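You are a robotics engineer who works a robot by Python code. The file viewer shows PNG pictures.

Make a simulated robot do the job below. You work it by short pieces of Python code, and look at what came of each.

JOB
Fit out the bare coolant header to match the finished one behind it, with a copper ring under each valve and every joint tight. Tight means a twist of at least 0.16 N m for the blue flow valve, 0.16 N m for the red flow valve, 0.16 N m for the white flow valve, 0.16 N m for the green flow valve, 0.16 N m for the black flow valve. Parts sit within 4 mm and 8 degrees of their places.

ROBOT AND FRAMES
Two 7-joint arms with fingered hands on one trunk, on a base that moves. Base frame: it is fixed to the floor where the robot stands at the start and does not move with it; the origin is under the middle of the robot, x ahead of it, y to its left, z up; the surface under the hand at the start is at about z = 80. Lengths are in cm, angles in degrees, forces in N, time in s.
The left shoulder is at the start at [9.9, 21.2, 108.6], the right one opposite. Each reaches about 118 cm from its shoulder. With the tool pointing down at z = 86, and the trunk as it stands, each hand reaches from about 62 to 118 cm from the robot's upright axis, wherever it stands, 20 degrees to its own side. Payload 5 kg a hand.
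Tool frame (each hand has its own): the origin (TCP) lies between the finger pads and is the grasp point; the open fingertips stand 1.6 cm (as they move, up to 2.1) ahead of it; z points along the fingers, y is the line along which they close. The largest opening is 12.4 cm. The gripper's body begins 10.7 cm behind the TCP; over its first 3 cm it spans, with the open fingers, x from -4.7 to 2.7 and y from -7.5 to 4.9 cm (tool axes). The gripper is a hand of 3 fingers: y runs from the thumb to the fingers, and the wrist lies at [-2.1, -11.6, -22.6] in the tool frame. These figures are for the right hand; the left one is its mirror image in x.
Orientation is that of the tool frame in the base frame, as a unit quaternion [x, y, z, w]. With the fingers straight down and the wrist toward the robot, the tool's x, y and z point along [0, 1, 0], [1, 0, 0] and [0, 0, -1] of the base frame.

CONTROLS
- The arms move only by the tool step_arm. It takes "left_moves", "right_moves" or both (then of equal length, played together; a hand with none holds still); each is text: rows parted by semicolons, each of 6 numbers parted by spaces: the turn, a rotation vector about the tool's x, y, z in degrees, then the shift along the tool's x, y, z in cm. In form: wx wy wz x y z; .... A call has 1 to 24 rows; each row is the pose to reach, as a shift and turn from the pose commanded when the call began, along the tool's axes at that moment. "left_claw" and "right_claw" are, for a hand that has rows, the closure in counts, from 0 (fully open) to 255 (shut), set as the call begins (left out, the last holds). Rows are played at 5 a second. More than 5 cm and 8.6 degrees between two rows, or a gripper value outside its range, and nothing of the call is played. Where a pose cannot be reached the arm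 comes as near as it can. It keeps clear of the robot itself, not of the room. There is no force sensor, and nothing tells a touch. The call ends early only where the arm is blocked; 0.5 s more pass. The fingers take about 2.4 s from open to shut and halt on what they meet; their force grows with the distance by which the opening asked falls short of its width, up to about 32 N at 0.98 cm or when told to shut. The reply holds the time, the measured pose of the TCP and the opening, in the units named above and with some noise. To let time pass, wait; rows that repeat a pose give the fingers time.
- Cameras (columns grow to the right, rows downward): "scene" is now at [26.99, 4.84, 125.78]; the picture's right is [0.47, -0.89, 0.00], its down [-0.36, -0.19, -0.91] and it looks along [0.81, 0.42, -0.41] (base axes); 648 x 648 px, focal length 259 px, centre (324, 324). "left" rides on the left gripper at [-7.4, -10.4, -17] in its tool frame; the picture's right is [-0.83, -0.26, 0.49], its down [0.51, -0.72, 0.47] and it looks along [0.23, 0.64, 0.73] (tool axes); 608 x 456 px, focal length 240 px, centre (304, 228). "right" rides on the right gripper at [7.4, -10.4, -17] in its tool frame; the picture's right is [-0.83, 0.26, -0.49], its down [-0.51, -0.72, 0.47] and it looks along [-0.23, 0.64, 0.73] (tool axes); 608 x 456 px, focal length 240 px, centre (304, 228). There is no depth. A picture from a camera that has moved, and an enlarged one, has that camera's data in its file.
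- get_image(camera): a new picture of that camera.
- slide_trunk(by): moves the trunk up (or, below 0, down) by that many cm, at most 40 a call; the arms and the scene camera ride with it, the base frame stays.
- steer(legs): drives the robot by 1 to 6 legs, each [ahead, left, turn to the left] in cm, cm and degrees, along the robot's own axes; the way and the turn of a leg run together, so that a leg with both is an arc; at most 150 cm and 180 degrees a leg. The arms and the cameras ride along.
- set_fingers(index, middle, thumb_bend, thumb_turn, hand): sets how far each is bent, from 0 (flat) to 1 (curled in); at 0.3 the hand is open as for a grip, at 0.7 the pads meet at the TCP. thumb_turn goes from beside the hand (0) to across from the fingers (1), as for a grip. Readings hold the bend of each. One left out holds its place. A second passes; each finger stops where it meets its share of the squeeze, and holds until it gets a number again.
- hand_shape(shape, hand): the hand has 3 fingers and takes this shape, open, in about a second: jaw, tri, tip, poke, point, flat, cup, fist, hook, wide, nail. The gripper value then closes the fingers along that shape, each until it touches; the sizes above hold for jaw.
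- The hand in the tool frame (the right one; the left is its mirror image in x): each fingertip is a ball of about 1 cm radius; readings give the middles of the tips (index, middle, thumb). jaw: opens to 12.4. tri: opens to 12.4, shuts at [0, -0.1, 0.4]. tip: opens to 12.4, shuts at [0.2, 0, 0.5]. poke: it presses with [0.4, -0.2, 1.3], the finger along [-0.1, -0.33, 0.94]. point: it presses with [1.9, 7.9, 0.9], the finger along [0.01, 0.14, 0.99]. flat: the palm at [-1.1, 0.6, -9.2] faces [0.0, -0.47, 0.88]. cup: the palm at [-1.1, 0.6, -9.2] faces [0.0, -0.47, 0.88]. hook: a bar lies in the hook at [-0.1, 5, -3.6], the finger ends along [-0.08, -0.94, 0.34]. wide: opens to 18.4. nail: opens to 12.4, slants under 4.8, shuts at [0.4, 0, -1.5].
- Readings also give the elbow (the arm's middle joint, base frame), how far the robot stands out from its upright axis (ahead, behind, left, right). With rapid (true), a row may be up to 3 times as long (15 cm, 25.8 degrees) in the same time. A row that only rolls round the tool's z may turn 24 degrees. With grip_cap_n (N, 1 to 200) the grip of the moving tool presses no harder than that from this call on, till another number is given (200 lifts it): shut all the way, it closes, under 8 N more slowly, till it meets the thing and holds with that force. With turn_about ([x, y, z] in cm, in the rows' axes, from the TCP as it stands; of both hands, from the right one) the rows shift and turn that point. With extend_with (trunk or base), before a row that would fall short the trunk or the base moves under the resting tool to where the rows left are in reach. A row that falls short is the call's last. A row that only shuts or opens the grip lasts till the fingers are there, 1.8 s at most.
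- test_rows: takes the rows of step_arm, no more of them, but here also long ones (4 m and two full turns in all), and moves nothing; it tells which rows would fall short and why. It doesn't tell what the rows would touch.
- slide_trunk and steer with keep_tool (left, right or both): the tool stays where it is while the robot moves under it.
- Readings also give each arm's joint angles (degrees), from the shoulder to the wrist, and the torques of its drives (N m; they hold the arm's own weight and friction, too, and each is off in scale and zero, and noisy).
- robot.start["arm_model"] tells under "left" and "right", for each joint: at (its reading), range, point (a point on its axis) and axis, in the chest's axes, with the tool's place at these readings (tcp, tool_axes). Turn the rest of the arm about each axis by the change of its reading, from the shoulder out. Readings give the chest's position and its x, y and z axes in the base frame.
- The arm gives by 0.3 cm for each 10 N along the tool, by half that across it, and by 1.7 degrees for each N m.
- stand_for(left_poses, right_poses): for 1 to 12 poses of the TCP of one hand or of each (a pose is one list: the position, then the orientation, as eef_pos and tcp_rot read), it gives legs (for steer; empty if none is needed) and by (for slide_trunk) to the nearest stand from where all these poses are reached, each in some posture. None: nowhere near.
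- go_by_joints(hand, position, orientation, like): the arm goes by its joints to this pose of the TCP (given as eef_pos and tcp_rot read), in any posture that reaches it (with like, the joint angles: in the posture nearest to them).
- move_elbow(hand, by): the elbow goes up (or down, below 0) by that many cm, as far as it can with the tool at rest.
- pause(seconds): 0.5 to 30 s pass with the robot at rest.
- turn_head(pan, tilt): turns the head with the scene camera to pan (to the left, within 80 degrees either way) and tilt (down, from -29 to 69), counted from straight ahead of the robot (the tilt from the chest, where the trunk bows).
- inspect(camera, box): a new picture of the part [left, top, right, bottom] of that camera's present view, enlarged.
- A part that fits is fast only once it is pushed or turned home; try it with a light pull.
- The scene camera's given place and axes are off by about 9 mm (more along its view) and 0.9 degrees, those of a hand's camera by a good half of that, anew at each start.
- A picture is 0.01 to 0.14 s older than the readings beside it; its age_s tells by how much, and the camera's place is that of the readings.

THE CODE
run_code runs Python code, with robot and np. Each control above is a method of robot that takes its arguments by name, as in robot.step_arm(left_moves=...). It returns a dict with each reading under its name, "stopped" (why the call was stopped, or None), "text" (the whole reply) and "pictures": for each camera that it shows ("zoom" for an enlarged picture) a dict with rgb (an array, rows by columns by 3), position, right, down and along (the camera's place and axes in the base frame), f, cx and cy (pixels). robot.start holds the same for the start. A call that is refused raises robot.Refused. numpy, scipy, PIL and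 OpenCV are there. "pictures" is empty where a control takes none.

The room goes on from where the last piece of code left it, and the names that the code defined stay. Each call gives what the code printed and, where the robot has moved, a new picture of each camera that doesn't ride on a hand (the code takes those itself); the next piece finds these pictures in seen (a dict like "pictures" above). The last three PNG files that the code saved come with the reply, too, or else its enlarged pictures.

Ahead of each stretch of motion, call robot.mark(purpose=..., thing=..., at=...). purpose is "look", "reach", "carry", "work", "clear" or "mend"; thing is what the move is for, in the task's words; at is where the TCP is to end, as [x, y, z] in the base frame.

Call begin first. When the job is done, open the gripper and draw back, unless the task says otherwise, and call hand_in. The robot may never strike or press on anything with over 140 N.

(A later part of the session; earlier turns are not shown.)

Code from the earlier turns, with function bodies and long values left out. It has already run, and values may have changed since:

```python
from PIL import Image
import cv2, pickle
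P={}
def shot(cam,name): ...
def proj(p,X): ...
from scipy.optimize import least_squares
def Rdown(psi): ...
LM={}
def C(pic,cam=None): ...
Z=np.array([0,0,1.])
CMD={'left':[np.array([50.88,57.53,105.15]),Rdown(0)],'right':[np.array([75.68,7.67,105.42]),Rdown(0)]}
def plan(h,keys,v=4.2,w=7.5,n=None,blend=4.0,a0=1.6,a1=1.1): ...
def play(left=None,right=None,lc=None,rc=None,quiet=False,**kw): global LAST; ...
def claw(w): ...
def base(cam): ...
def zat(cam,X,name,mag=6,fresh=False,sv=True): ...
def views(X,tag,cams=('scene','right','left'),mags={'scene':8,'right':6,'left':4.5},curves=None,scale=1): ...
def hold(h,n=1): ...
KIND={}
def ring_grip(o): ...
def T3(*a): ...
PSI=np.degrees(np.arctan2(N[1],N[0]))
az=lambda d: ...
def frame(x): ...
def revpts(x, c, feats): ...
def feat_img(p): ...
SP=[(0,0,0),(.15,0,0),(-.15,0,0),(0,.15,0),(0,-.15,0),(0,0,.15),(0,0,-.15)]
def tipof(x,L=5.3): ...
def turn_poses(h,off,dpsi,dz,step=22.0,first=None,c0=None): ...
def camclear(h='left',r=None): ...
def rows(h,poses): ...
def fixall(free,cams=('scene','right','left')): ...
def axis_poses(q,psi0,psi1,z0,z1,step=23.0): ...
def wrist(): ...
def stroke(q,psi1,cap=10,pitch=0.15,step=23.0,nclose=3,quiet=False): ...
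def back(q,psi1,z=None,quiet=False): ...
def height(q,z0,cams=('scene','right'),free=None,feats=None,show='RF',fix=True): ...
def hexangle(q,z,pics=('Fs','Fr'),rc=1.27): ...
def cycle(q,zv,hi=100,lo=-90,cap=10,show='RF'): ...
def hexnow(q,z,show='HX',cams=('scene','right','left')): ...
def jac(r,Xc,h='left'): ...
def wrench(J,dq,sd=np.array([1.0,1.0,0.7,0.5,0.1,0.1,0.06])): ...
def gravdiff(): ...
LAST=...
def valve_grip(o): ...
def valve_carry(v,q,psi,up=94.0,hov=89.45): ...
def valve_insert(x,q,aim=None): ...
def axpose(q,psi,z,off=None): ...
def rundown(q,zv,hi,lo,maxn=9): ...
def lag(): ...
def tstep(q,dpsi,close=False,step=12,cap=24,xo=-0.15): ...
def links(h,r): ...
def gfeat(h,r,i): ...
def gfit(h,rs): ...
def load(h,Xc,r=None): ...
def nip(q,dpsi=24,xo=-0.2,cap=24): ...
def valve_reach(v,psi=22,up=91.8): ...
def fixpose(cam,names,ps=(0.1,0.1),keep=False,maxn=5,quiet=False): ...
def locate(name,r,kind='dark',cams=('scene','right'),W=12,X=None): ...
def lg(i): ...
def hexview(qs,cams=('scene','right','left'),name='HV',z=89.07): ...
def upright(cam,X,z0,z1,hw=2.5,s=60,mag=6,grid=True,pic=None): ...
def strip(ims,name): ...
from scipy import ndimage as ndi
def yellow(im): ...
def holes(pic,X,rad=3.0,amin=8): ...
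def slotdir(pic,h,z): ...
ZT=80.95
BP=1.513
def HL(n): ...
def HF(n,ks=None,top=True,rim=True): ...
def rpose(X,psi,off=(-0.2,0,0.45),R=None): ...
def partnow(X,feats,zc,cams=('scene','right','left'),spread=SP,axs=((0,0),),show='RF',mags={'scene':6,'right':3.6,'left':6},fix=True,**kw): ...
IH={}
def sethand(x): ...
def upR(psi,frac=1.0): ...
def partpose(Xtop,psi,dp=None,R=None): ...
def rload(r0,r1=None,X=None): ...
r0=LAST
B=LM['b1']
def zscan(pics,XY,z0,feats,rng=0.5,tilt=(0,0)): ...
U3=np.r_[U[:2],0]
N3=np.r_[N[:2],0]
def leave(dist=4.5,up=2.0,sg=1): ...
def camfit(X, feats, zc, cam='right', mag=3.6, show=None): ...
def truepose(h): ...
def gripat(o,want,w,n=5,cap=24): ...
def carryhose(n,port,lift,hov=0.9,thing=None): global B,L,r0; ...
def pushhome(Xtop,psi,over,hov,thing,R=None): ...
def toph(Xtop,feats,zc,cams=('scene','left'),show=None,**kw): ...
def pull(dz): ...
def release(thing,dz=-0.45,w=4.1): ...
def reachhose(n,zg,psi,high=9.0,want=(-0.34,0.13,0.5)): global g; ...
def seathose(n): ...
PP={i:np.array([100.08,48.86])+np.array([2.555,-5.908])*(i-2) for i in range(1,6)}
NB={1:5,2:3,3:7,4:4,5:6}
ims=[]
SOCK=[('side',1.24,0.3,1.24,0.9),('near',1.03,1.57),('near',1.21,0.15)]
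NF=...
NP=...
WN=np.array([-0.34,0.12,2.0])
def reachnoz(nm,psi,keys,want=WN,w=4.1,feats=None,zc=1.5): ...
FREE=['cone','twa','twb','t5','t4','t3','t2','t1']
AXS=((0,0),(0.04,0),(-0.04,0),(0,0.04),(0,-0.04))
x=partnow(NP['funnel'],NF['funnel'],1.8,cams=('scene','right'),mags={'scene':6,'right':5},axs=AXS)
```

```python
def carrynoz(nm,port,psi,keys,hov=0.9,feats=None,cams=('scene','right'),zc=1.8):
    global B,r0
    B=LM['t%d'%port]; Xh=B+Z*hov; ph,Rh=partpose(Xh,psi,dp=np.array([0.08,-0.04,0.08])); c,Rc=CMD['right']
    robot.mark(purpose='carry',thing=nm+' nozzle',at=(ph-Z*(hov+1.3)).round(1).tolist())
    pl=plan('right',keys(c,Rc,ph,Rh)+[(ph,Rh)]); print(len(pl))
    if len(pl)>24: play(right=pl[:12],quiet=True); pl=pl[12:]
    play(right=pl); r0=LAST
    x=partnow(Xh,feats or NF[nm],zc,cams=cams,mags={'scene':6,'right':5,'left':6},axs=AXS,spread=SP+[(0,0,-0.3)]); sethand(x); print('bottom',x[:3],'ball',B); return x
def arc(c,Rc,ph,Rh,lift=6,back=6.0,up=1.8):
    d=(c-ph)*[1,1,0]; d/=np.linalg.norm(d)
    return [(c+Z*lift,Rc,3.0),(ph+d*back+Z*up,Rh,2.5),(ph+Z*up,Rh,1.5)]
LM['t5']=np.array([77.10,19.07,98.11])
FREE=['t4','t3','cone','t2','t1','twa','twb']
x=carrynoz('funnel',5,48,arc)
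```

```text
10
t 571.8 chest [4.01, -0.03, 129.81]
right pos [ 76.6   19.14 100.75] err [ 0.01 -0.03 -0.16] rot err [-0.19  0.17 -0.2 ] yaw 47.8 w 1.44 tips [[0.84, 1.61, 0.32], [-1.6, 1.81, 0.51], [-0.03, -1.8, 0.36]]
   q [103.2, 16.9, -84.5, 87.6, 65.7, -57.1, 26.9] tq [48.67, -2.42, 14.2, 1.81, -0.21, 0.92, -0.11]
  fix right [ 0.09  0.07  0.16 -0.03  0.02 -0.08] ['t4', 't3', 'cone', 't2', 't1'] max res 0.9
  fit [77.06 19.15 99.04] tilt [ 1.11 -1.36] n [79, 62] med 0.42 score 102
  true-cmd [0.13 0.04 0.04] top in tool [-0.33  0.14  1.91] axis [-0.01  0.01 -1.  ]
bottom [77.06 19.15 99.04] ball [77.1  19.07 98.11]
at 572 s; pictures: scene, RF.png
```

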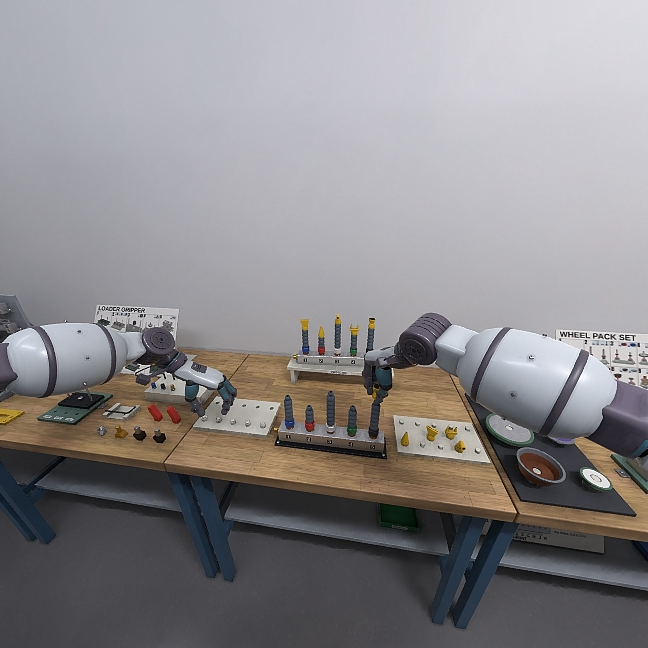

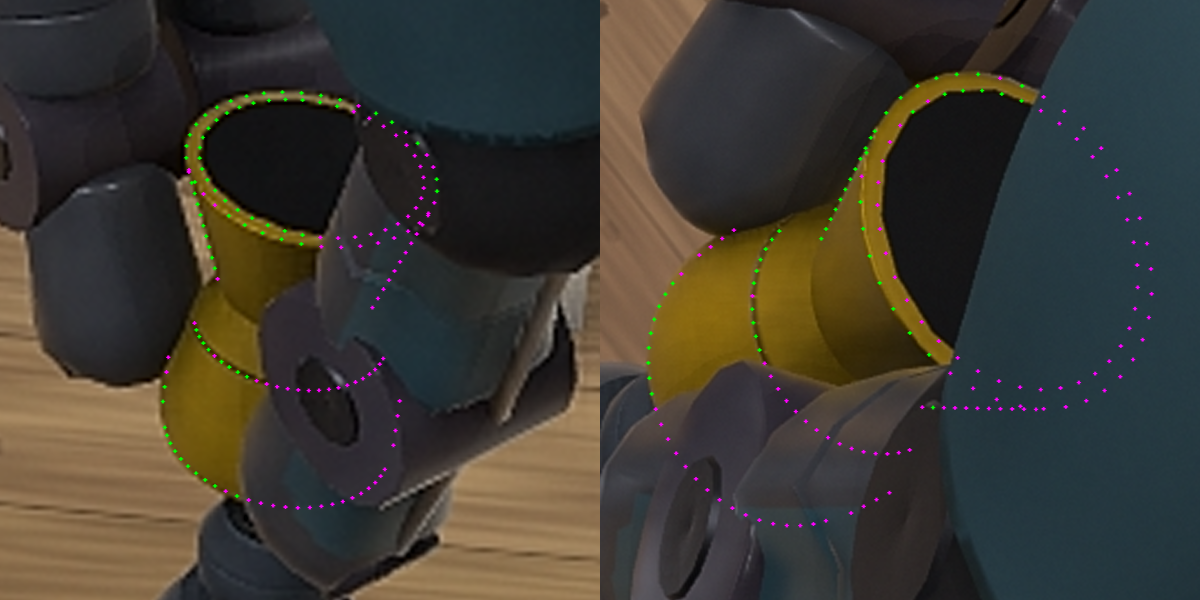

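```python
def pushnoz(nm,psi,feats=None,over=0.7,cams=('scene','right'),R=None,cap=22,w=0.85,zc=1.8):
    Xs=B-Z*1.30
    pa,Ra=partpose(Xs+Z*1.55,psi,R=R); pb,Rb=partpose(Xs-Z*over,psi,R=R)
    robot.mark(purpose='work',thing=nm+' nozzle',at=pb.round(1).tolist())
    play(right=plan('right',[(pa,Ra,0.3),(pb,Rb)],v=0.7,a0=0.4,a1=0.25),rc=claw(w),grip_cap_n=cap); print('load',rload(r0))
    return looknoz(nm,feats,cams,zc)
def looknoz(nm,feats=None,cams=('scene','right'),zc=1.8):
    Xs=B-Z*1.30
    x=partnow(Xs,feats or NF[nm],zc,cams=cams,mags={'scene':6,'right':5,'left':6},spread=[(0,0,z) for z in (0,0.2,0.4,0.6,-0.15)]); sethand(x); print('bottom',x[:3],'want',Xs); return x
x=pushnoz('funnel',48)
```

```text
t 573.6 chest [3.91, 0.01, 129.58]
right pos [76.65 19.08 98.43] err [ 0.06 -0.06  0.46] rot err [-0.09 -0.36 -0.2 ] yaw 47.8 w 1.44 tips [[0.93, 1.48, 0.38], [-1.62, 1.68, 0.39], [-0.03, -1.8, 0.36]]
   q [102.8, 16.7, -86.5, 87.8, 63.0, -56.2, 28.0] tq [42.64, -1.05, 10.13, 0.77, -0.08, -0.14, -0.18]
load [ 0.07 -0.96 -7.39  0.   -0.   -0.08]
  fix right [ 0.08 -0.03  0.21  0.05  0.11 -0.14] ['t4', 't3', 'cone', 't2', 't1'] max res 0.7
  fit [77.05 19.   96.92] tilt [-1.83  1.45] n [67, 62] med 0.45 score 92
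  true-cmd [ 0.09 -0.    0.65] top in tool [-0.34  0.12  1.71] axis [ 0.02  0.02 -1.  ]
bottom [77.05 19.   96.92] want [77.1  19.07 96.81]
at 574 s; pictures: scene, RF.png
```

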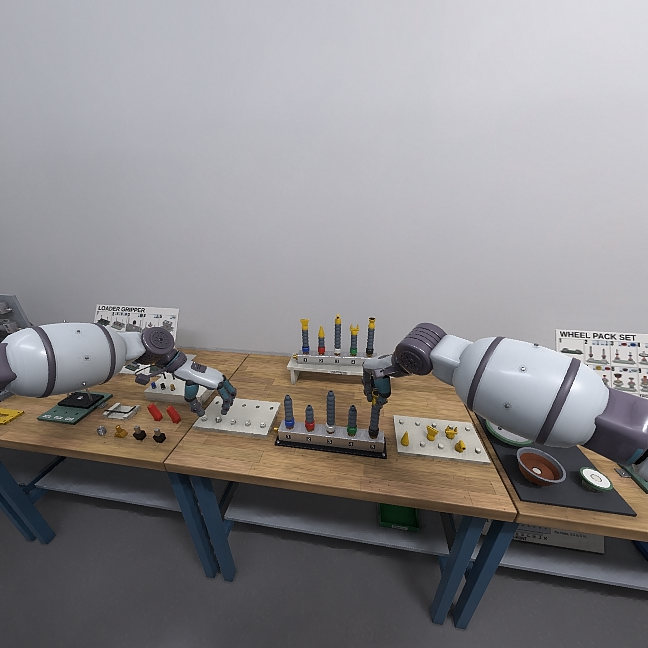

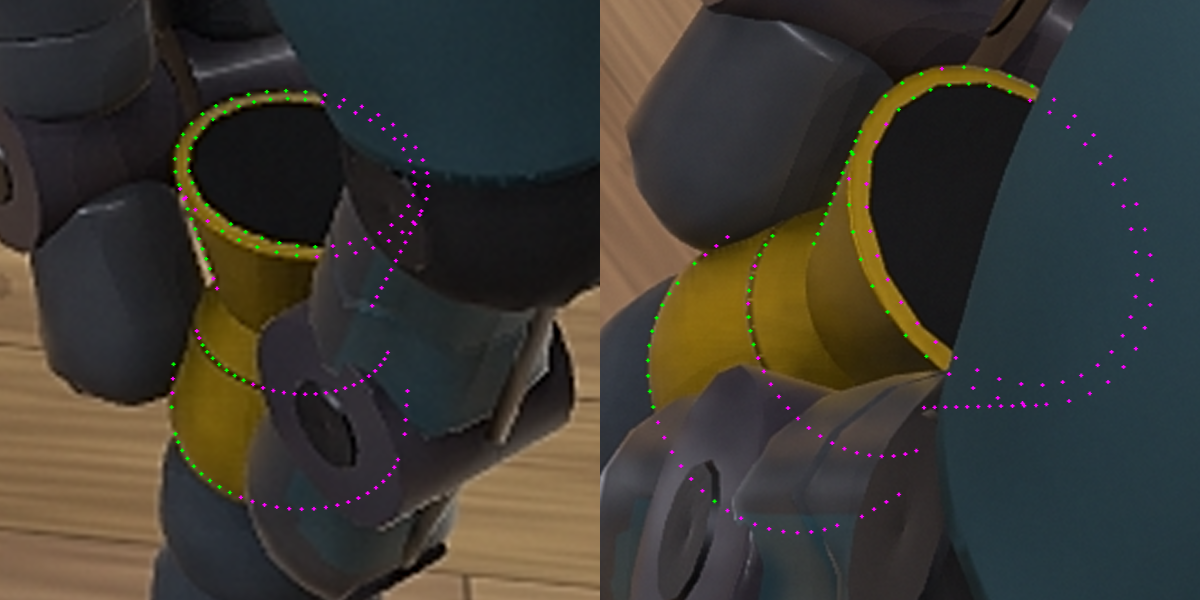

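```python
pull(1.1); x=looknoz('funnel')
print(zscan(['Fs','Fr'],B[:2],B[2]-1.3,NF['funnel']))
```

```text
t 574.2 chest [4.07, 0.06, 129.59]
right pos [76.71 19.11 98.67] err [ 0.12 -0.03 -0.4 ] rot err [-0.18  0.04 -0.2 ] yaw 47.8 w 1.35 tips [[0.93, 1.48, 0.38], [-1.61, 1.76, 0.52], [-0.03, -1.8, 0.36]]
   q [103.0, 16.7, -86.2, 87.9, 63.4, -56.7, 27.9] tq [54.66, -1.52, 14.85, 1.1, -0.72, 1.4, -0.25]
load [ 1.95 -0.5   3.75  0.    0.    0.17]
  fix right [ 0.17  0.1   0.17 -0.1  -0.01 -0.15] ['t4', 't3', 'cone', 't2', 't1'] max res 1.0
  fit [77.08 19.01 96.85] tilt [0.03 0.9 ] n [67, 64] med 0.50 score 91
  true-cmd [ 0.1  -0.05 -0.29] top in tool [-0.32  0.18  1.94] axis [-0.    0.02 -1.  ]
bottom [77.08 19.01 96.85] want [77.1  19.07 96.81]
[96.82, 96.82]
at 574 s; pictures: scene, RF.png
```

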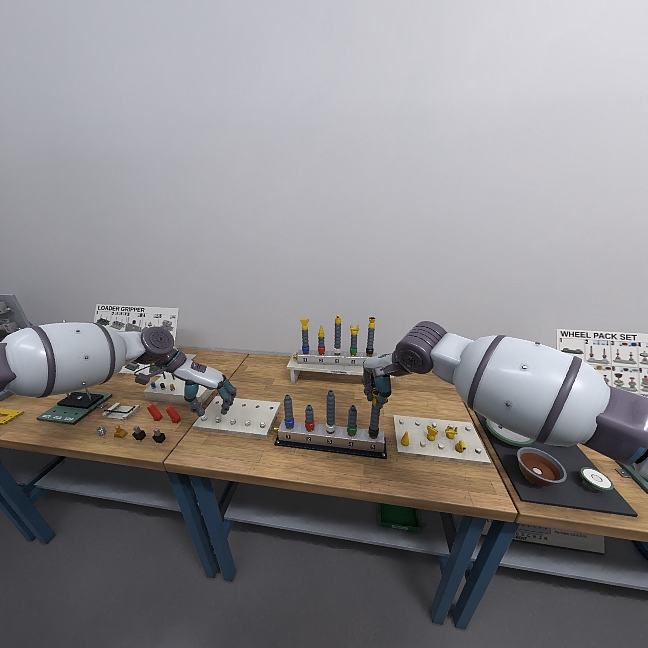

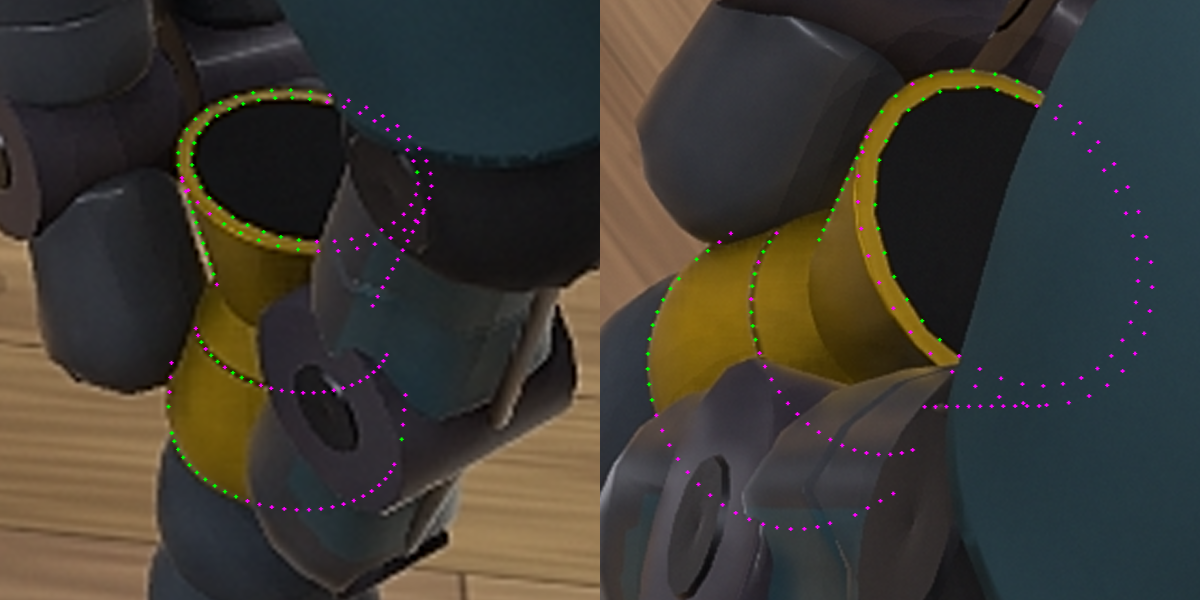

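```python
def leave(dist=4.5,up=2.0,sg=1):
    c,Rc=CMD['right']; e=-Rc[:,0]*[1,1,0]; e/=np.linalg.norm(e); return (c+sg*e*dist+Z*up,Rc,2.0)
def closenoz(nm,o,want=WN,feats=None,cams=('scene','right'),zc=1.8):
    e=o-want
    if np.linalg.norm(e)>0.4: print('OFF',e); return
    if np.linalg.norm(e)>0.12: gripat(o,want,0.85,cap=10)
    else: play(right=hold('right',1),rc=claw(0.85),grip_cap_n=10)
    x=partnow(NP[nm],feats or NF[nm],zc,cams=cams,mags={'scene':6,'right':5,'left':6},axs=AXS); sethand(x); return x
release('funnel nozzle',dz=-0.35)
LM['fun']=np.array([77.10,19.07,96.82+3.69]); KIND['fun']=KIND['funnel']
FREE=['twa','twb','fun','t4','t3','t2','t1']
o=reachnoz('cone',PSI+3,[leave(4.5,0.3)])
xf=partnow(LM['t5']-Z*1.3,NF['funnel'],1.8,cams=('scene',),mags={'scene':6},fix=False,show=None,tsd=0.001); print(zscan(['Fs'],LM['t5'][:2],96.81,NF['funnel']))
x=closenoz('cone',o)
```

```text
released 575.3 3.11
10
t 577.8 chest [3.98, 0.06, 129.67]
right pos [81.77 10.75 82.89] err [ 0.07 -0.02  0.02] rot err [ 0.1  -0.06  0.14] yaw 22.7 w 4.05 tips [[0.83, 3.04, 0.48], [-1.65, 2.99, 0.5], [0.01, -3.1, 0.34]]
   q [92.5, 18.8, -89.5, 81.2, 43.3, -55.3, 52.1] tq [49.66, -3.93, 8.98, 4.85, -0.29, 0.46, 0.06]
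  fix scene [-0.    0.01  0.01  0.03  0.01 -0.01] ['fun', 't4', 't3', 't2', 't1'] max res 0.4
  no fix for right
  fix left [-0.05  0.03  0.04  0.06 -0.01  0.02] ['t4', 't3', 't2', 't1'] max res 2.1
  seen at [82.11 10.47 80.6 ] on its level [-0.21  0.07] score 64
in tool [-0.22  0.04  1.85] true-cmd [ 0.03 -0.06 -0.07]
  fit [76.61 18.96 97.23] tilt [-0. -0.] n [147] med 0.46 score 111
[96.79]
t 579.3 chest [3.97, 0.06, 129.67]
right pos [81.67 10.75 82.92] err [ 0.08 -0.11 -0.1 ] rot err [ 0.1  -0.06  0.14] yaw 22.7 w 1.59 tips [[0.77, 1.66, 0.46], [-1.5, 1.82, 0.45], [0.05, -1.78, 0.37]]
   q [92.5, 18.8, -89.5, 81.3, 43.3, -55.4, 52.2] tq [49.47, -2.25, 10.4, 3.1, -0.39, 0.52, 0.13]
  no fix for right
  fit [81.97 10.32 81.23] tilt [-17.13   6.73] n [21, 52] med 0.32 score 55
  true-cmd [ 0.06 -0.21  0.01] top in tool [-0.42  0.17  1.81] axis [ 0.21 -0.22 -0.95]
at 579 s; pictures: scene, RF.png
```

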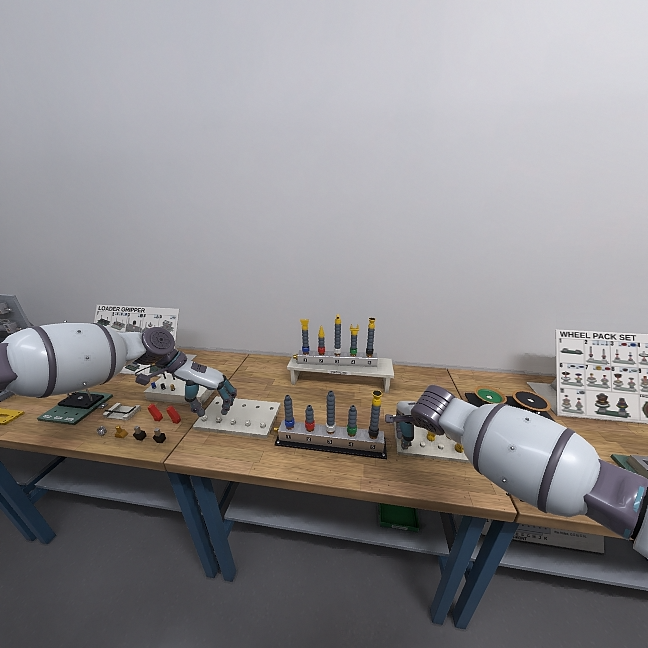

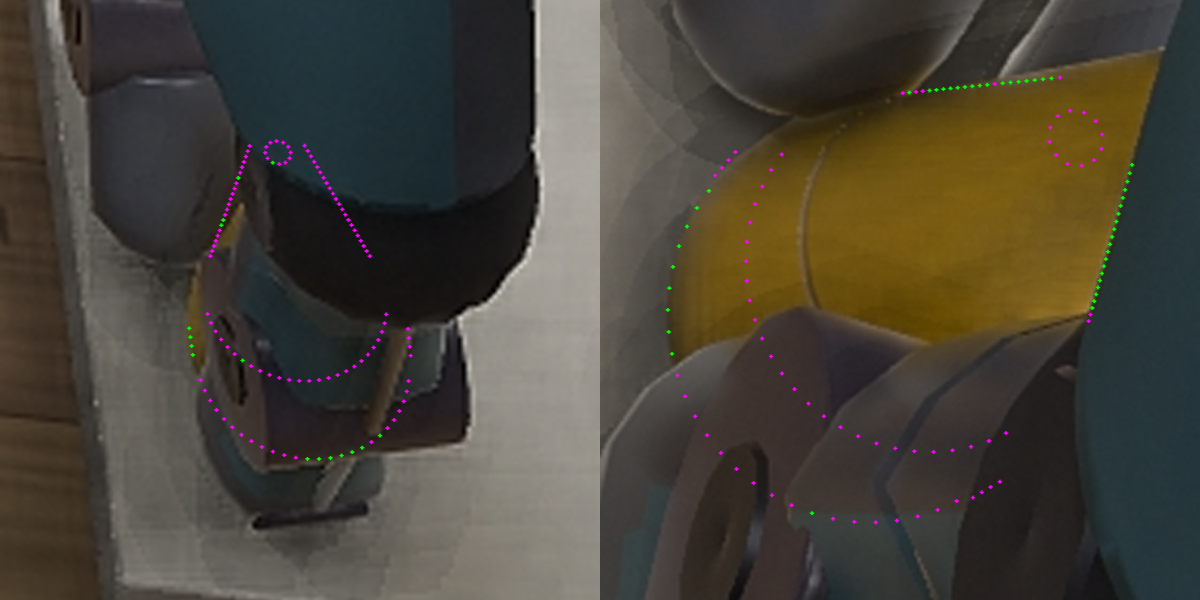

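```python
Xa=camfit(NP['cone'],NF['cone'],1.5,mag=5,show='RF')
sethand(np.r_[Xa,0,0])
```

```text
seen at [82.74 10.18 79.71] on its level [-0.21 -0.07] score 28
  true-cmd [ 0.06 -0.21  0.01] top in tool [-0.31  0.08  2.08] axis [-0.  0. -1.]
at 579 s; pictures: RF.png
```

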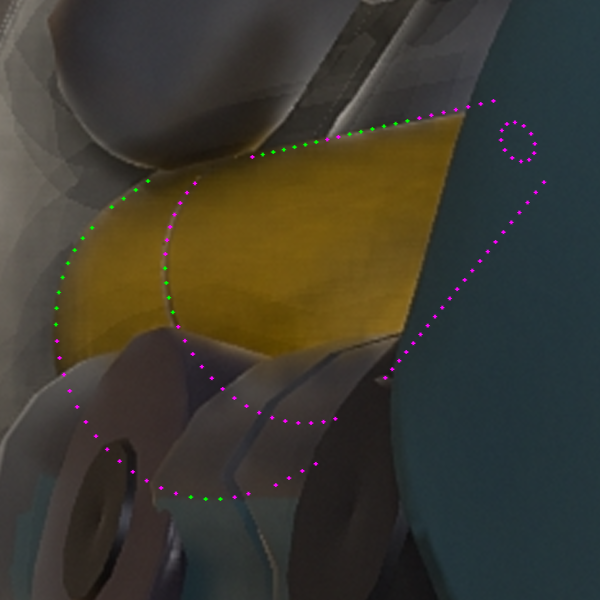

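```python
def over(c,Rc,ph,Rh,zt=104.2):
    return [(np.r_[c[:2],zt],Rc,4.0),(np.r_[ph[:2],zt],Rh,3.0)]
IH['top']=np.array([-0.35,0.12,2.0])
FREE=['t1','t3','t4','fun','twa','twb']
x=carrynoz('cone',2,13,over,cams=('scene','right','left'))
```

```text
17
t 583.2 chest [4.04, -0.0, 129.56]
right pos [70.59 37.39 96.33] err [ 0.19 -0.17 -0.04] rot err [-0.14 -0.09  0.07] yaw 13.1 w 1.5 tips [[0.92, 1.37, 0.35], [-1.6, 1.69, 0.42], [0.13, -1.68, 0.31]]
   q [102.5, -8.3, -90.4, 76.1, 44.2, -78.0, 75.7] tq [45.66, -7.05, 12.38, 2.85, -0.54, 0.19, -0.2]
  fix right [ 0.21  0.01  0.07  0.07 -0.02 -0.13] ['t1', 't4'] max res 0.3
  fit [70.9  37.04 94.36] tilt [-3.76 -1.44] n [68, 23, 74] med 0.45 score 115
  true-cmd [ 0.25 -0.13  0.12] top in tool [-0.43  0.15  2.14] axis [-0.01 -0.07 -1.  ]
bottom [70.9  37.04 94.36] ball [70.69 37.2  93.56]
at 583 s; pictures: scene, RF.png
```

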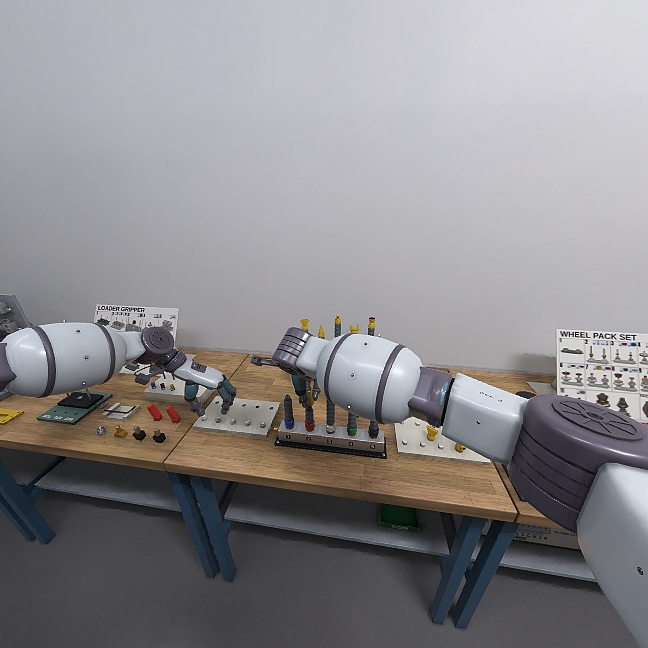

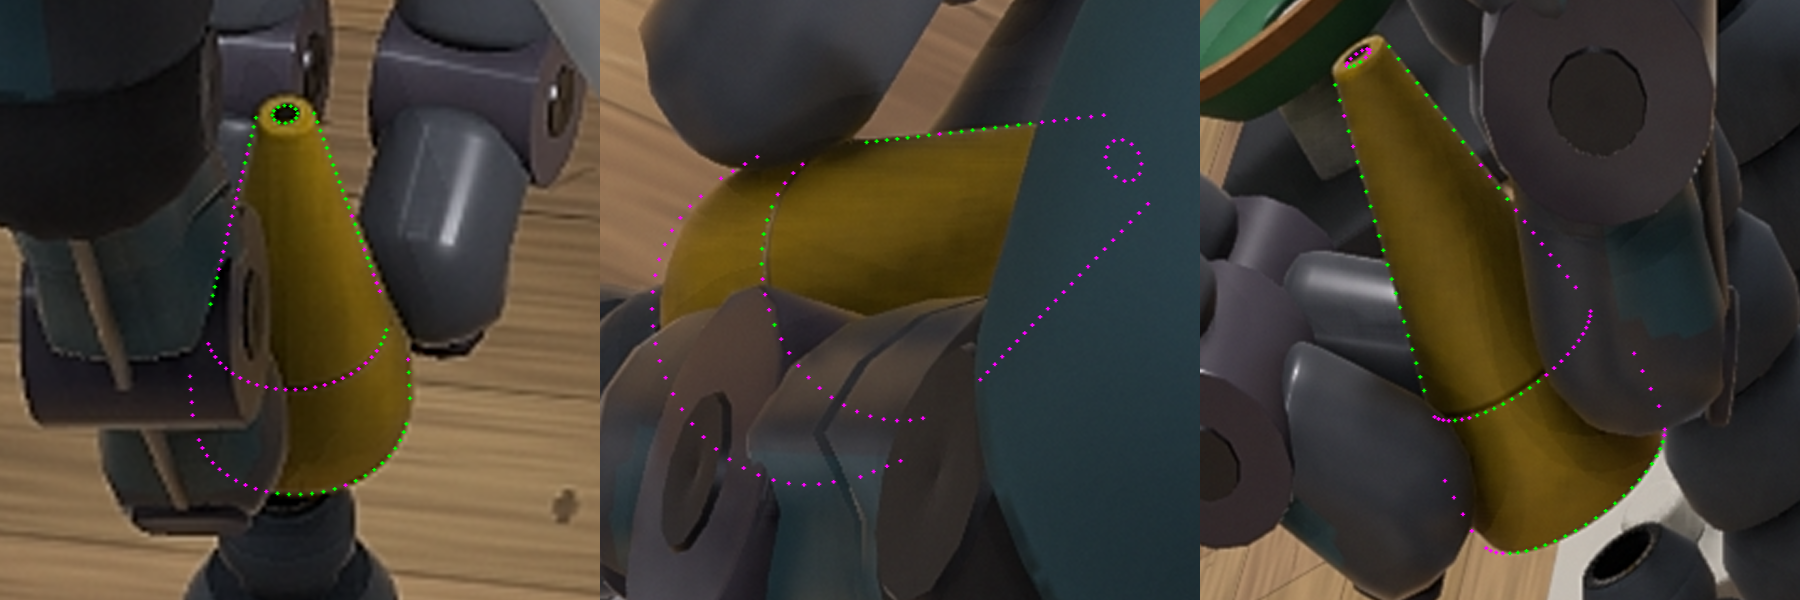

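```python
IH['dp']=np.array([0.18,-0.09,0.1])
x=pushnoz('cone',13,cams=('scene','right','left'))
print(zscan(['Fs','Fr','Fl'],B[:2],B[2]-1.3,NF['cone']))
```

```text
t 585.0 chest [3.8, 0.08, 129.67]
right pos [70.37 37.71 94.31] err [-0.02 -0.02  0.71] rot err [ 0.08 -0.21  0.16] yaw 13.1 w 1.32 tips [[0.9, 1.0, 0.29], [-1.55, 1.77, 0.48], [0.18, -1.53, 0.31]]
   q [100.8, -9.7, -89.9, 72.2, 46.4, -77.7, 72.7] tq [36.5, -4.64, 4.49, 1.29, 0.0, -0.67, -0.36]
load [  2.17  -0.52 -14.61  -0.03  -0.07  -0.02]
  fix right [-0.    0.1   0.13  0.04 -0.   -0.11] ['t1', 't4'] max res 0.3
  fit [70.77 37.13 92.19] tilt [-2.75  1.5 ] n [64, 23, 50] med 0.35 score 97
  true-cmd [ 0.07 -0.    0.82] top in tool [-0.64  0.29  2.22] axis [ 0.03 -0.1  -0.99]
bottom [70.77 37.13 92.19] want [70.69 37.2  92.26]
[92.18, 92.16, 92.18]
at 585 s; pictures: scene, RF.png
```

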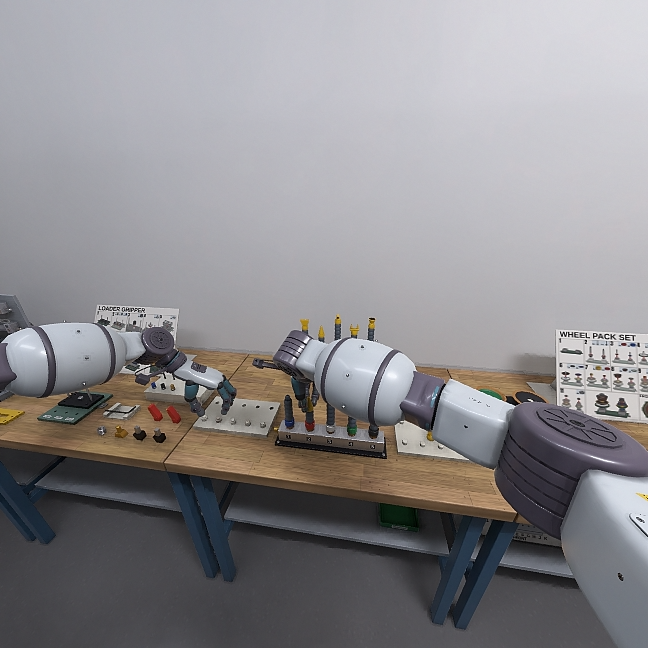

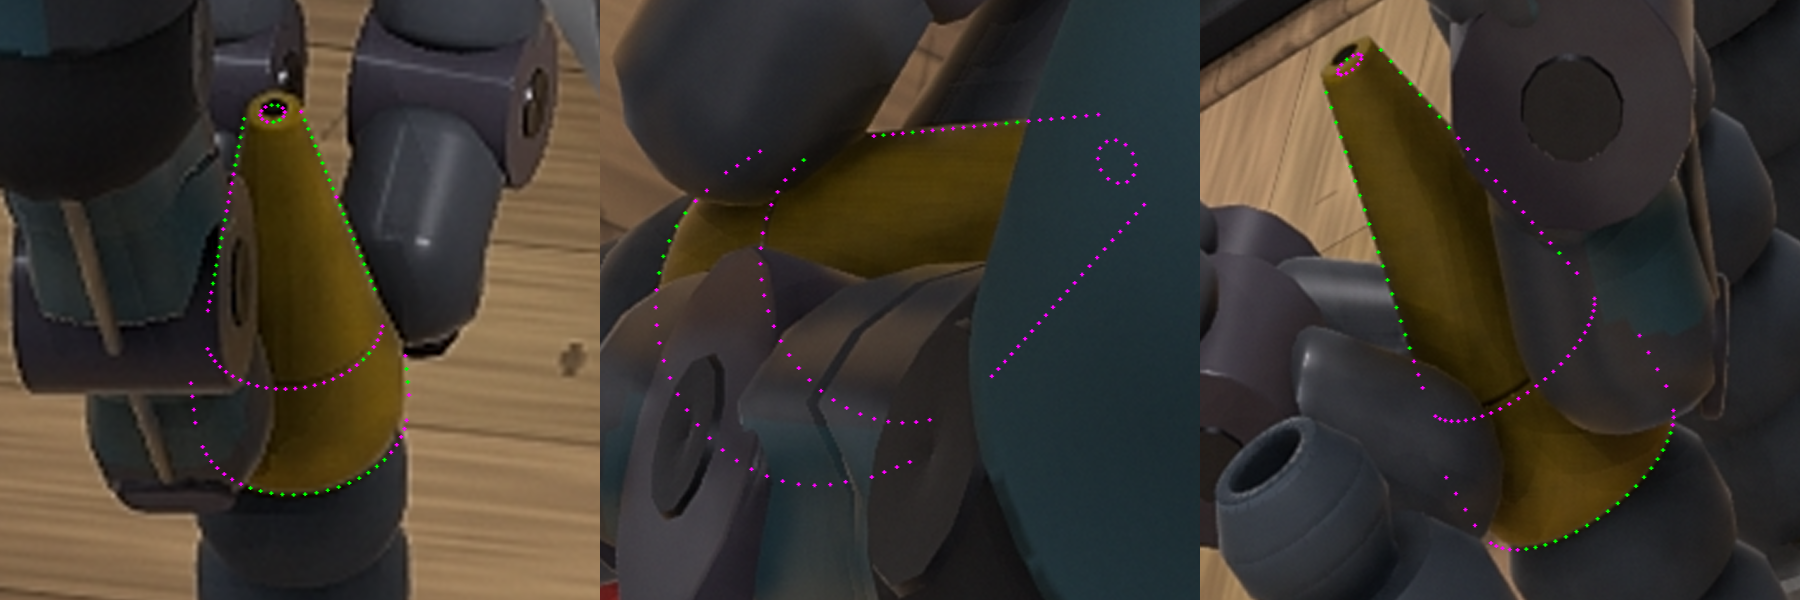

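```python
pull(1.2); x=looknoz('cone',cams=('scene','right','left'))
print(zscan(['Fs','Fr','Fl'],B[:2],B[2]-1.3,NF['cone']))
```

```text
t 585.9 chest [3.94, 0.09, 129.85]
right pos [70.45 37.8  94.7 ] err [ 0.06  0.07 -0.1 ] rot err [0.14 0.05 0.16] yaw 13.1 w 1.32 tips [[0.9, 1.0, 0.29], [-1.51, 1.84, 0.45], [0.06, -1.33, 0.22]]
   q [101.0, -9.7, -90.1, 72.3, 46.9, -77.8, 72.8] tq [45.81, -5.29, 10.0, 1.39, -0.8, -0.52, -0.23]
load [ 1.49 -2.12 -2.21 -0.02 -0.02 -0.11]
  fix right [ 0.12 -0.01  0.09  0.03 -0.02 -0.11] ['t1', 't4'] max res 0.2
  fit [70.78 37.14 92.18] tilt [-0.74  0.12] n [66, 23, 49] med 0.33 score 104
  true-cmd [0.1  0.01 0.02] top in tool [-0.63  0.31  2.63] axis [-0.01 -0.08 -1.  ]
bottom [70.78 37.14 92.18] want [70.69 37.2  92.26]
[92.25, 92.25, 92.24]
at 586 s; pictures: scene, RF.png
```

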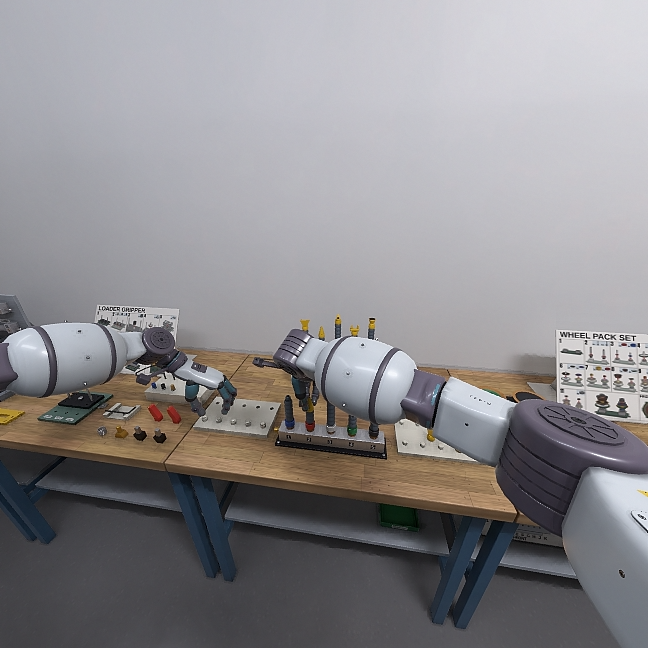

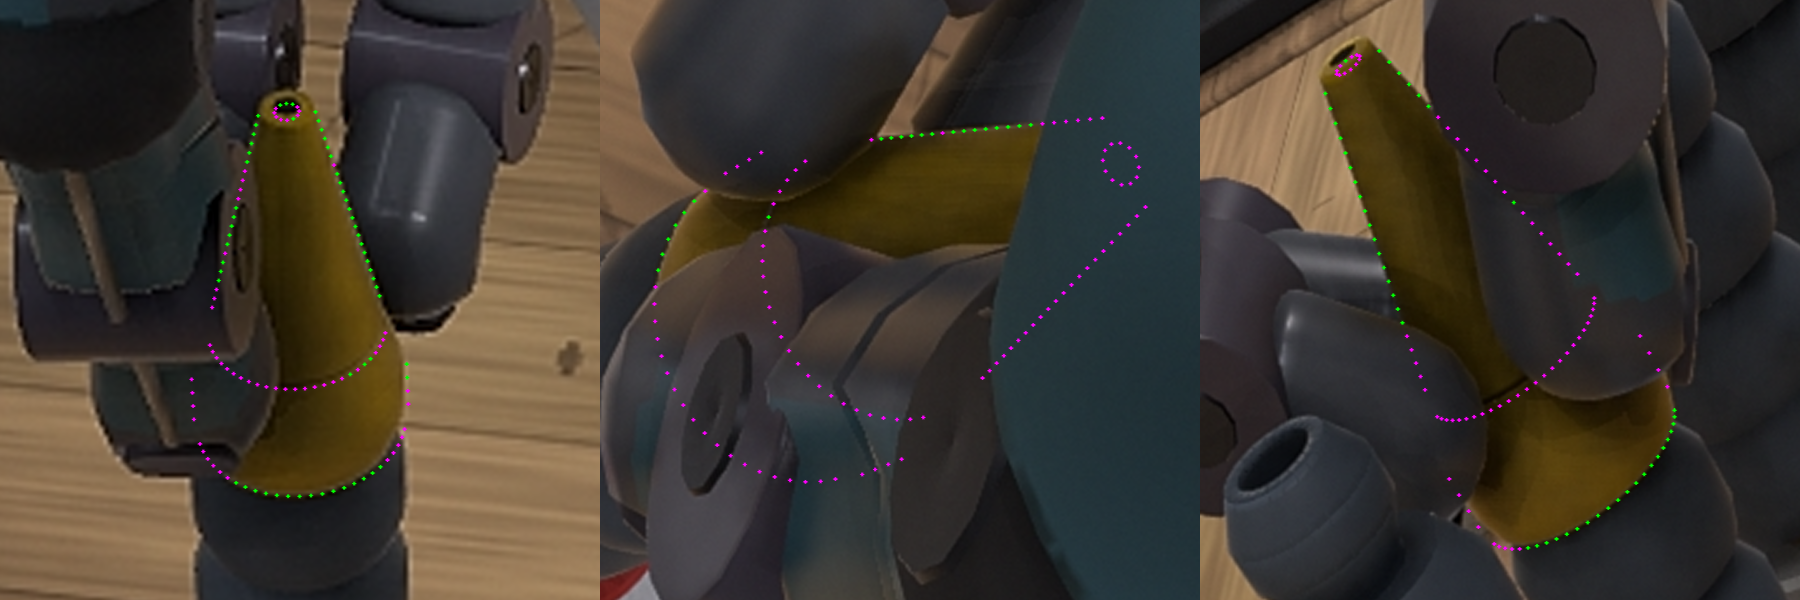

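```python
c,Rc=CMD['right']
robot.mark(purpose='clear',thing='cone nozzle',at=np.r_[c[:2],104].round(1).tolist())
play(right=hold('right',2),rc=claw(3.1),quiet=True); print(LAST['t'],LAST['right_grip_width'])
WF=np.array([-0.34,0.0,3.75]); PSF=-11.0
FREE=['twa','twb','fun','t4','t3','t1']
pg,Rg=rpose(NP['fan'],PSF,off=WF)
mid=np.r_[(LM['t5']+U3*4.5+N3*2)[:2],104.0]
keys=[(np.r_[c[:2],104.2],Rc,3.0),(mid,Rdown(2),3.0)]
pl=plan('right',keys+[(pg+Z*7.5,Rg,3.0),(pg,Rg)]); t=robot.test_rows(right_moves=rows('right',pl)); print(len(pl),t['text'][:200])
if 'every row is in reach' in t['text']:
    o=reachnoz('fan',PSF,keys,want=WF,w=3.1,feats=SOCK,zc=1.0)
    print(zscan([zat('scene',LM['t2'],'Fs',sv=False),zat('left',LM['t2'],'Fl',sv=False)],LM['t2'][:2],92.26,NF['cone']))
    views(NP['fan']+Z*2.5,'V',cams=('scene','right'),mags={'scene':8,'right':3.5})
```

```text
587.4 3.15
17 every row is in reach
right fingertips at the last pose, as now bent (base frame): [[90.3, 4.4, 84.1], [89.8, 2.1, 84.1], [85.0, 4.5, 84.2]]
17
t 591.1 chest [4.09, -0.01, 129.66]
right pos [87.72  3.86 84.62] err [ 0.12 -0.21 -0.  ] rot err [ 0.07 -0.09 -0.12] yaw -11.1 w 3.15 tips [[0.94, 2.46, 0.54], [-1.55, 2.56, 0.56], [-0.02, -2.71, 0.43]]
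   q [95.4, 16.6, -90.3, 74.6, 38.5, -70.8, 79.7] tq [53.08, -3.43, 9.86, 4.77, -0.76, -0.24, 0.14]
  fix scene [ 0.    0.   -0.    0.05  0.01 -0.01] ['twa', 'twb', 'fun', 't4', 't3'] max res 0.3
  no fix for right
  fix left [-0.01  0.01  0.04  0.04 -0.01 -0.03] ['t4', 't3', 't1'] max res 0.4
  seen at [88.17  3.16 79.79] on its level [-0.    0.03] score 25
in tool [-0.14 -0.06  3.7 ] true-cmd [ 0.12 -0.22  0.03]
[92.23, 92.27]
at 591 s; pictures: scene, RF.png, V.png
```

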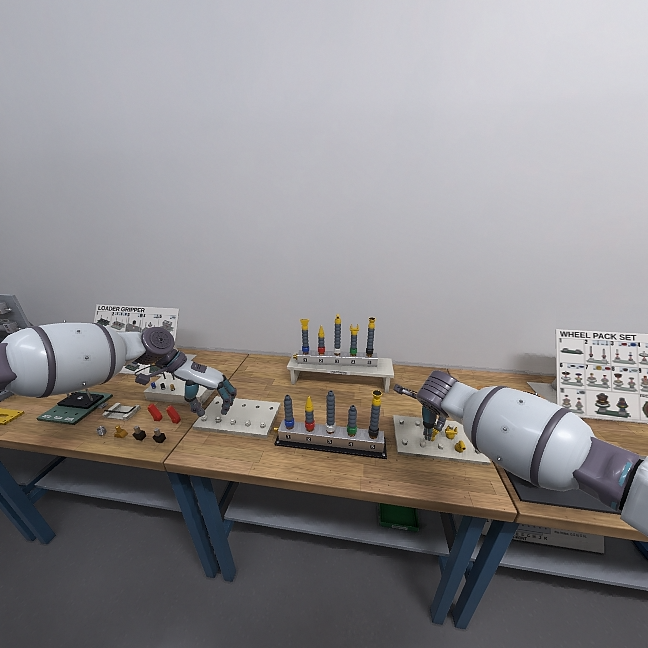

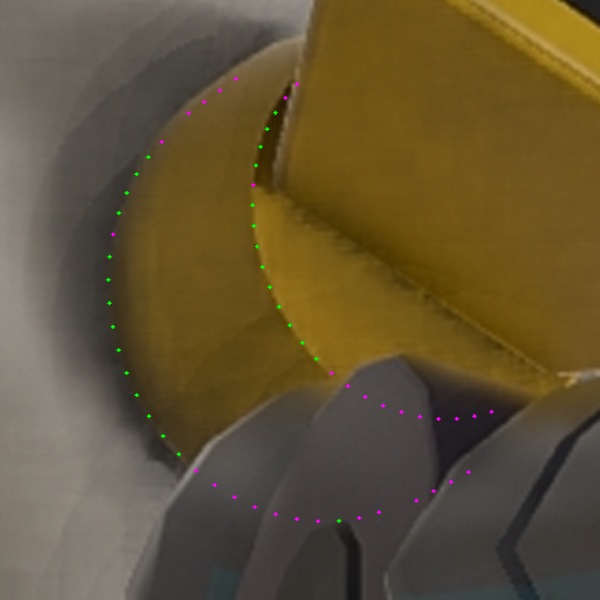

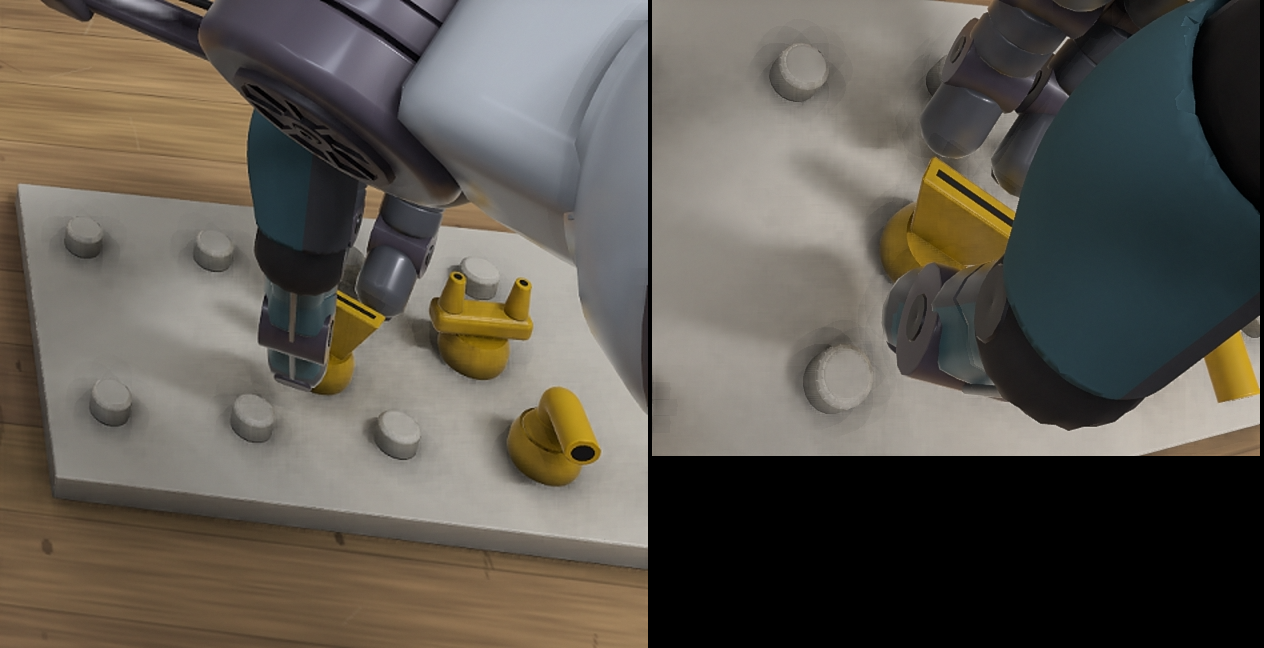

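```python
c,Rc=CMD['right']; ax=c+Rc@(o*[1,1,0]); R1=Rdown(-14.5); p1=ax-R1@np.array([-0.34,0.0,0])
play(right=[(p1,R1)]*6,rc=255,grip_cap_n=10)
def partframe(x):
    e1,e2,n=frame(x); a=np.radians(x[5]); d=np.array([np.cos(a),np.sin(a),0]); d=d-n*(d@n); d/=np.linalg.norm(d); return np.c_[d,np.cross(n,d),n]
def seg(a,b,m=None):
    a=np.array(a,float); b=np.array(b,float); m=m or max(3,int(np.linalg.norm(b-a)*8)); t=np.linspace(0.06,0.94,m)[:,None]; return (a+(b-a)*t,np.tile((b-a)/np.linalg.norm(b-a),(m,1)))
def ring(cn,r,u=(1,0,0),v=(0,1,0),m=14):
    a=np.linspace(0,2*np.pi,m,endpoint=False)[:,None]; u=np.array(u,float); v=np.array(v,float); return (np.array(cn)+r*(np.cos(a)*u+np.sin(a)*v),-np.sin(a)*u+np.cos(a)*v)
def fanmodel(a=1.82,b=0.29,a0=0.93,b0=0.42,H=4.09):
    E=[]
    for s in (1,-1):
        E+=[seg((-1.59,s*0.1,H),(1.59,s*0.1,H)),seg((s*1.59,-0.1,H),(s*1.59,0.1,H),3),seg((-a,s*b,H-0.02),(a,s*b,H-0.02),14),seg((s*a,-b,H-.02),(s*a,b,H-.02),4)]
        for t in (1,-1): E.append(seg((s*a0,t*b0,1.6),(s*a,t*b,H-0.03),12))
    return np.vstack([e[0] for e in E]),np.vstack([e[1] for e in E])
def modelpts(x,c,feats,M):
    Xs,Ts=revpts(x[:5],c,feats); R=partframe(x); pts,tg=M(x,c) if callable(M) else M
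    return np.vstack([Xs,x[:3]+pts@R.T]),np.vstack([Ts,tg@R.T])
def posefit(pics,x0,feats,M,Ws=(7,4,3,2),show=None,quiet=False,tsd=0.15,fs=None,thr=1.6,zsd=None):
    x=np.array(x0,float); fs=fs or {p:feat_img(p).astype(np.float32) for p in pics}; cs={p:C(p) for p in pics}; z0=x[2]
    for w in Ws:
        data=[]
        for p in pics:
            c=cs[p]; Xs,tg=modelpts(x,c,feats,M); uv=proj(c,Xs); t=proj(c,Xs+0.01*tg)-uv; t/=np.linalg.norm(t,axis=1)[:,None]; nn=np.c_[t[:,1],-t[:,0]]; F=fs[p]
            def val(pt):
                q=(pt.reshape(-1,2)-0.5).astype(np.float32); return cv2.remap(F,q[:,:1],q[:,1:],cv2.INTER_LINEAR,borderMode=cv2.BORDER_REPLICATE)[:,0].reshape(pt.shape[:-1]+(3,))
            ts=np.arange(-w,w+.01,.5); q=uv[None]+nn[None]*ts[:,None,None]
            Gn=np.linalg.norm(val(q+nn)-val(q-nn),axis=-1)/2; Gt=np.linalg.norm(val(q+t)-val(q-t),axis=-1)/2
            G=np.where(Gt<0.35*Gn,Gn,0); pk=np.zeros_like(G,bool); pk[1:-1]=(Gn[1:-1]>=Gn[:-2])&(Gn[1:-1]>=Gn[2:])&(G[1:-1]>thr)
            sc=np.where(pk,np.minimum(G,6)*np.exp(-ts**2/(2*(0.7*w)**2))[:,None],0); k=sc.argmax(0); ok=sc.max(0)>0; k=np.clip(k,1,len(ts)-2); j=np.arange(len(k))
            a_,b_,c_=Gn[k-1,j],Gn[k,j],Gn[k+1,j]; tt=ts[k]+0.5*np.clip(0.5*(a_-c_)/(a_-2*b_+c_-1e-9),-1,1); e=uv+nn*tt[:,None]
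            Y=ndi.binary_dilation(yellow(P[p]['rgb']),iterations=3); H,W_=Y.shape; ii=np.clip(e.astype(int),0,[W_-1,H-1]); ok&=Y[ii[:,1],ii[:,0]]&(uv[:,0]>3)&(uv[:,0]<W_-3)&(uv[:,1]>3)&(uv[:,1]<H-3)
            data.append((c,ok,nn,e,p))
        def f(y): return np.concatenate([np.einsum('ij,ij->i',proj(c,modelpts(y,c,feats,M)[0])-e,nn)[ok] for c,ok,nn,e,p in data]+[y[3:5]/tsd]+([[(y[2]-z0)/zsd]] if zsd else []))
        s=least_squares(f,x,loss='cauchy',f_scale=max(0.5,w/4),max_nfev=15,x_scale=[1,1,1,0.3,0.3,20]); x=s.x
    posefit.score=float(np.exp(-s.fun**2/(2*0.7**2)).sum())
    if not quiet: print('  fit',x[:3],'tilt',np.degrees(x[3:5]),'yaw %.1f'%x[5],'n',[int(d[1].sum()) for d in data],'med %.2f score %.0f'%(np.median(abs(s.fun)),posefit.score))
    if show:
        ims=[]
        for c,ok,nn,e,p in data:
            uv=proj(c,modelpts(x,c,feats,M)[0]); res=abs(np.einsum('ij,ij->i',uv-e,nn)); m=(uv.min(0)+uv.max(0))/2; hw=max(55,int((uv.max(0)-uv.min(0)).max()/2+22)); sc=300/hw
            A=np.array([[sc,0,300-sc*(m[0]-0.5)-0.5],[0,sc,300-sc*(m[1]-0.5)-0.5]]); im=cv2.warpAffine(P[p]['rgb'],A,(600,600),flags=cv2.INTER_CUBIC)
            for q,o_,r_ in zip((uv-m)*sc+300,ok,res): cv2.circle(im,(int(q[0]*16-8),int(q[1]*16-8)),22,(0,255,0) if o_ and r_<1.2 else (255,0,255),-1,cv2.LINE_AA,4)
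            ims.append(im)
        Image.fromarray(np.hstack(ims)).save(show+'.png')
    return x
def posebest(pics,x0,feats,M,deltas,show='RF',**kw):
    fs={p:feat_img(p).astype(np.float32) for p in pics}; best=None
    for d in deltas:
        x=posefit(pics,np.array(x0)+d,feats,M,quiet=True,fs=fs,**kw)
        if best is None or posefit.score>best[0]: best=(posefit.score,x)
    return posefit(pics,best[1],feats,M,Ws=(2.5,2),show=show,fs=fs,**kw)
FM=fanmodel()
x=posefit(['fans','fanr'],np.r_[NP['fan'],0,0,-107.2],SOCK,FM,show='A')
DL=[np.zeros(6)]+[s*d for s in (1,-1) for d in np.diag([0.13,0.13,0.13,0.05,0.05,3])]
base('scene'); base('right')
pics=[zat('scene',NP['fan']+Z*2.2,'Fs',sv=False),zat('right',NP['fan']+Z*2.2,'Fr',mag=5,sv=False)]
x=posebest(pics,np.r_[NP['fan'],0,0,-105],SOCK,FM,DL)
```

```text
t 592.7 chest [4.09, -0.0, 129.67]
right pos [87.55  4.21 84.63] err [-0.05 -0.06  0.01] rot err [ 0.05 -0.25 -0.04] yaw -14.5 w 0.48 tips [[0.79, 0.87, 0.41], [-1.65, 1.09, 0.53], [0.04, -1.38, 0.3]]
   q [95.2, 15.8, -89.9, 74.2, 37.8, -73.2, 82.6] tq [51.19, -4.29, 9.94, 3.95, -0.58, 0.13, -0.13]
  fit [87.67  3.77 80.98] tilt [-0.48 -1.32] yaw -106.2 n [162, 124] med 0.39 score 203
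  fit [87.35  3.82 80.85] tilt [ 2.23 -0.66] yaw -100.8 n [82, 45] med 0.33 score 92
at 593 s; pictures: scene, A.png, RF.png
```

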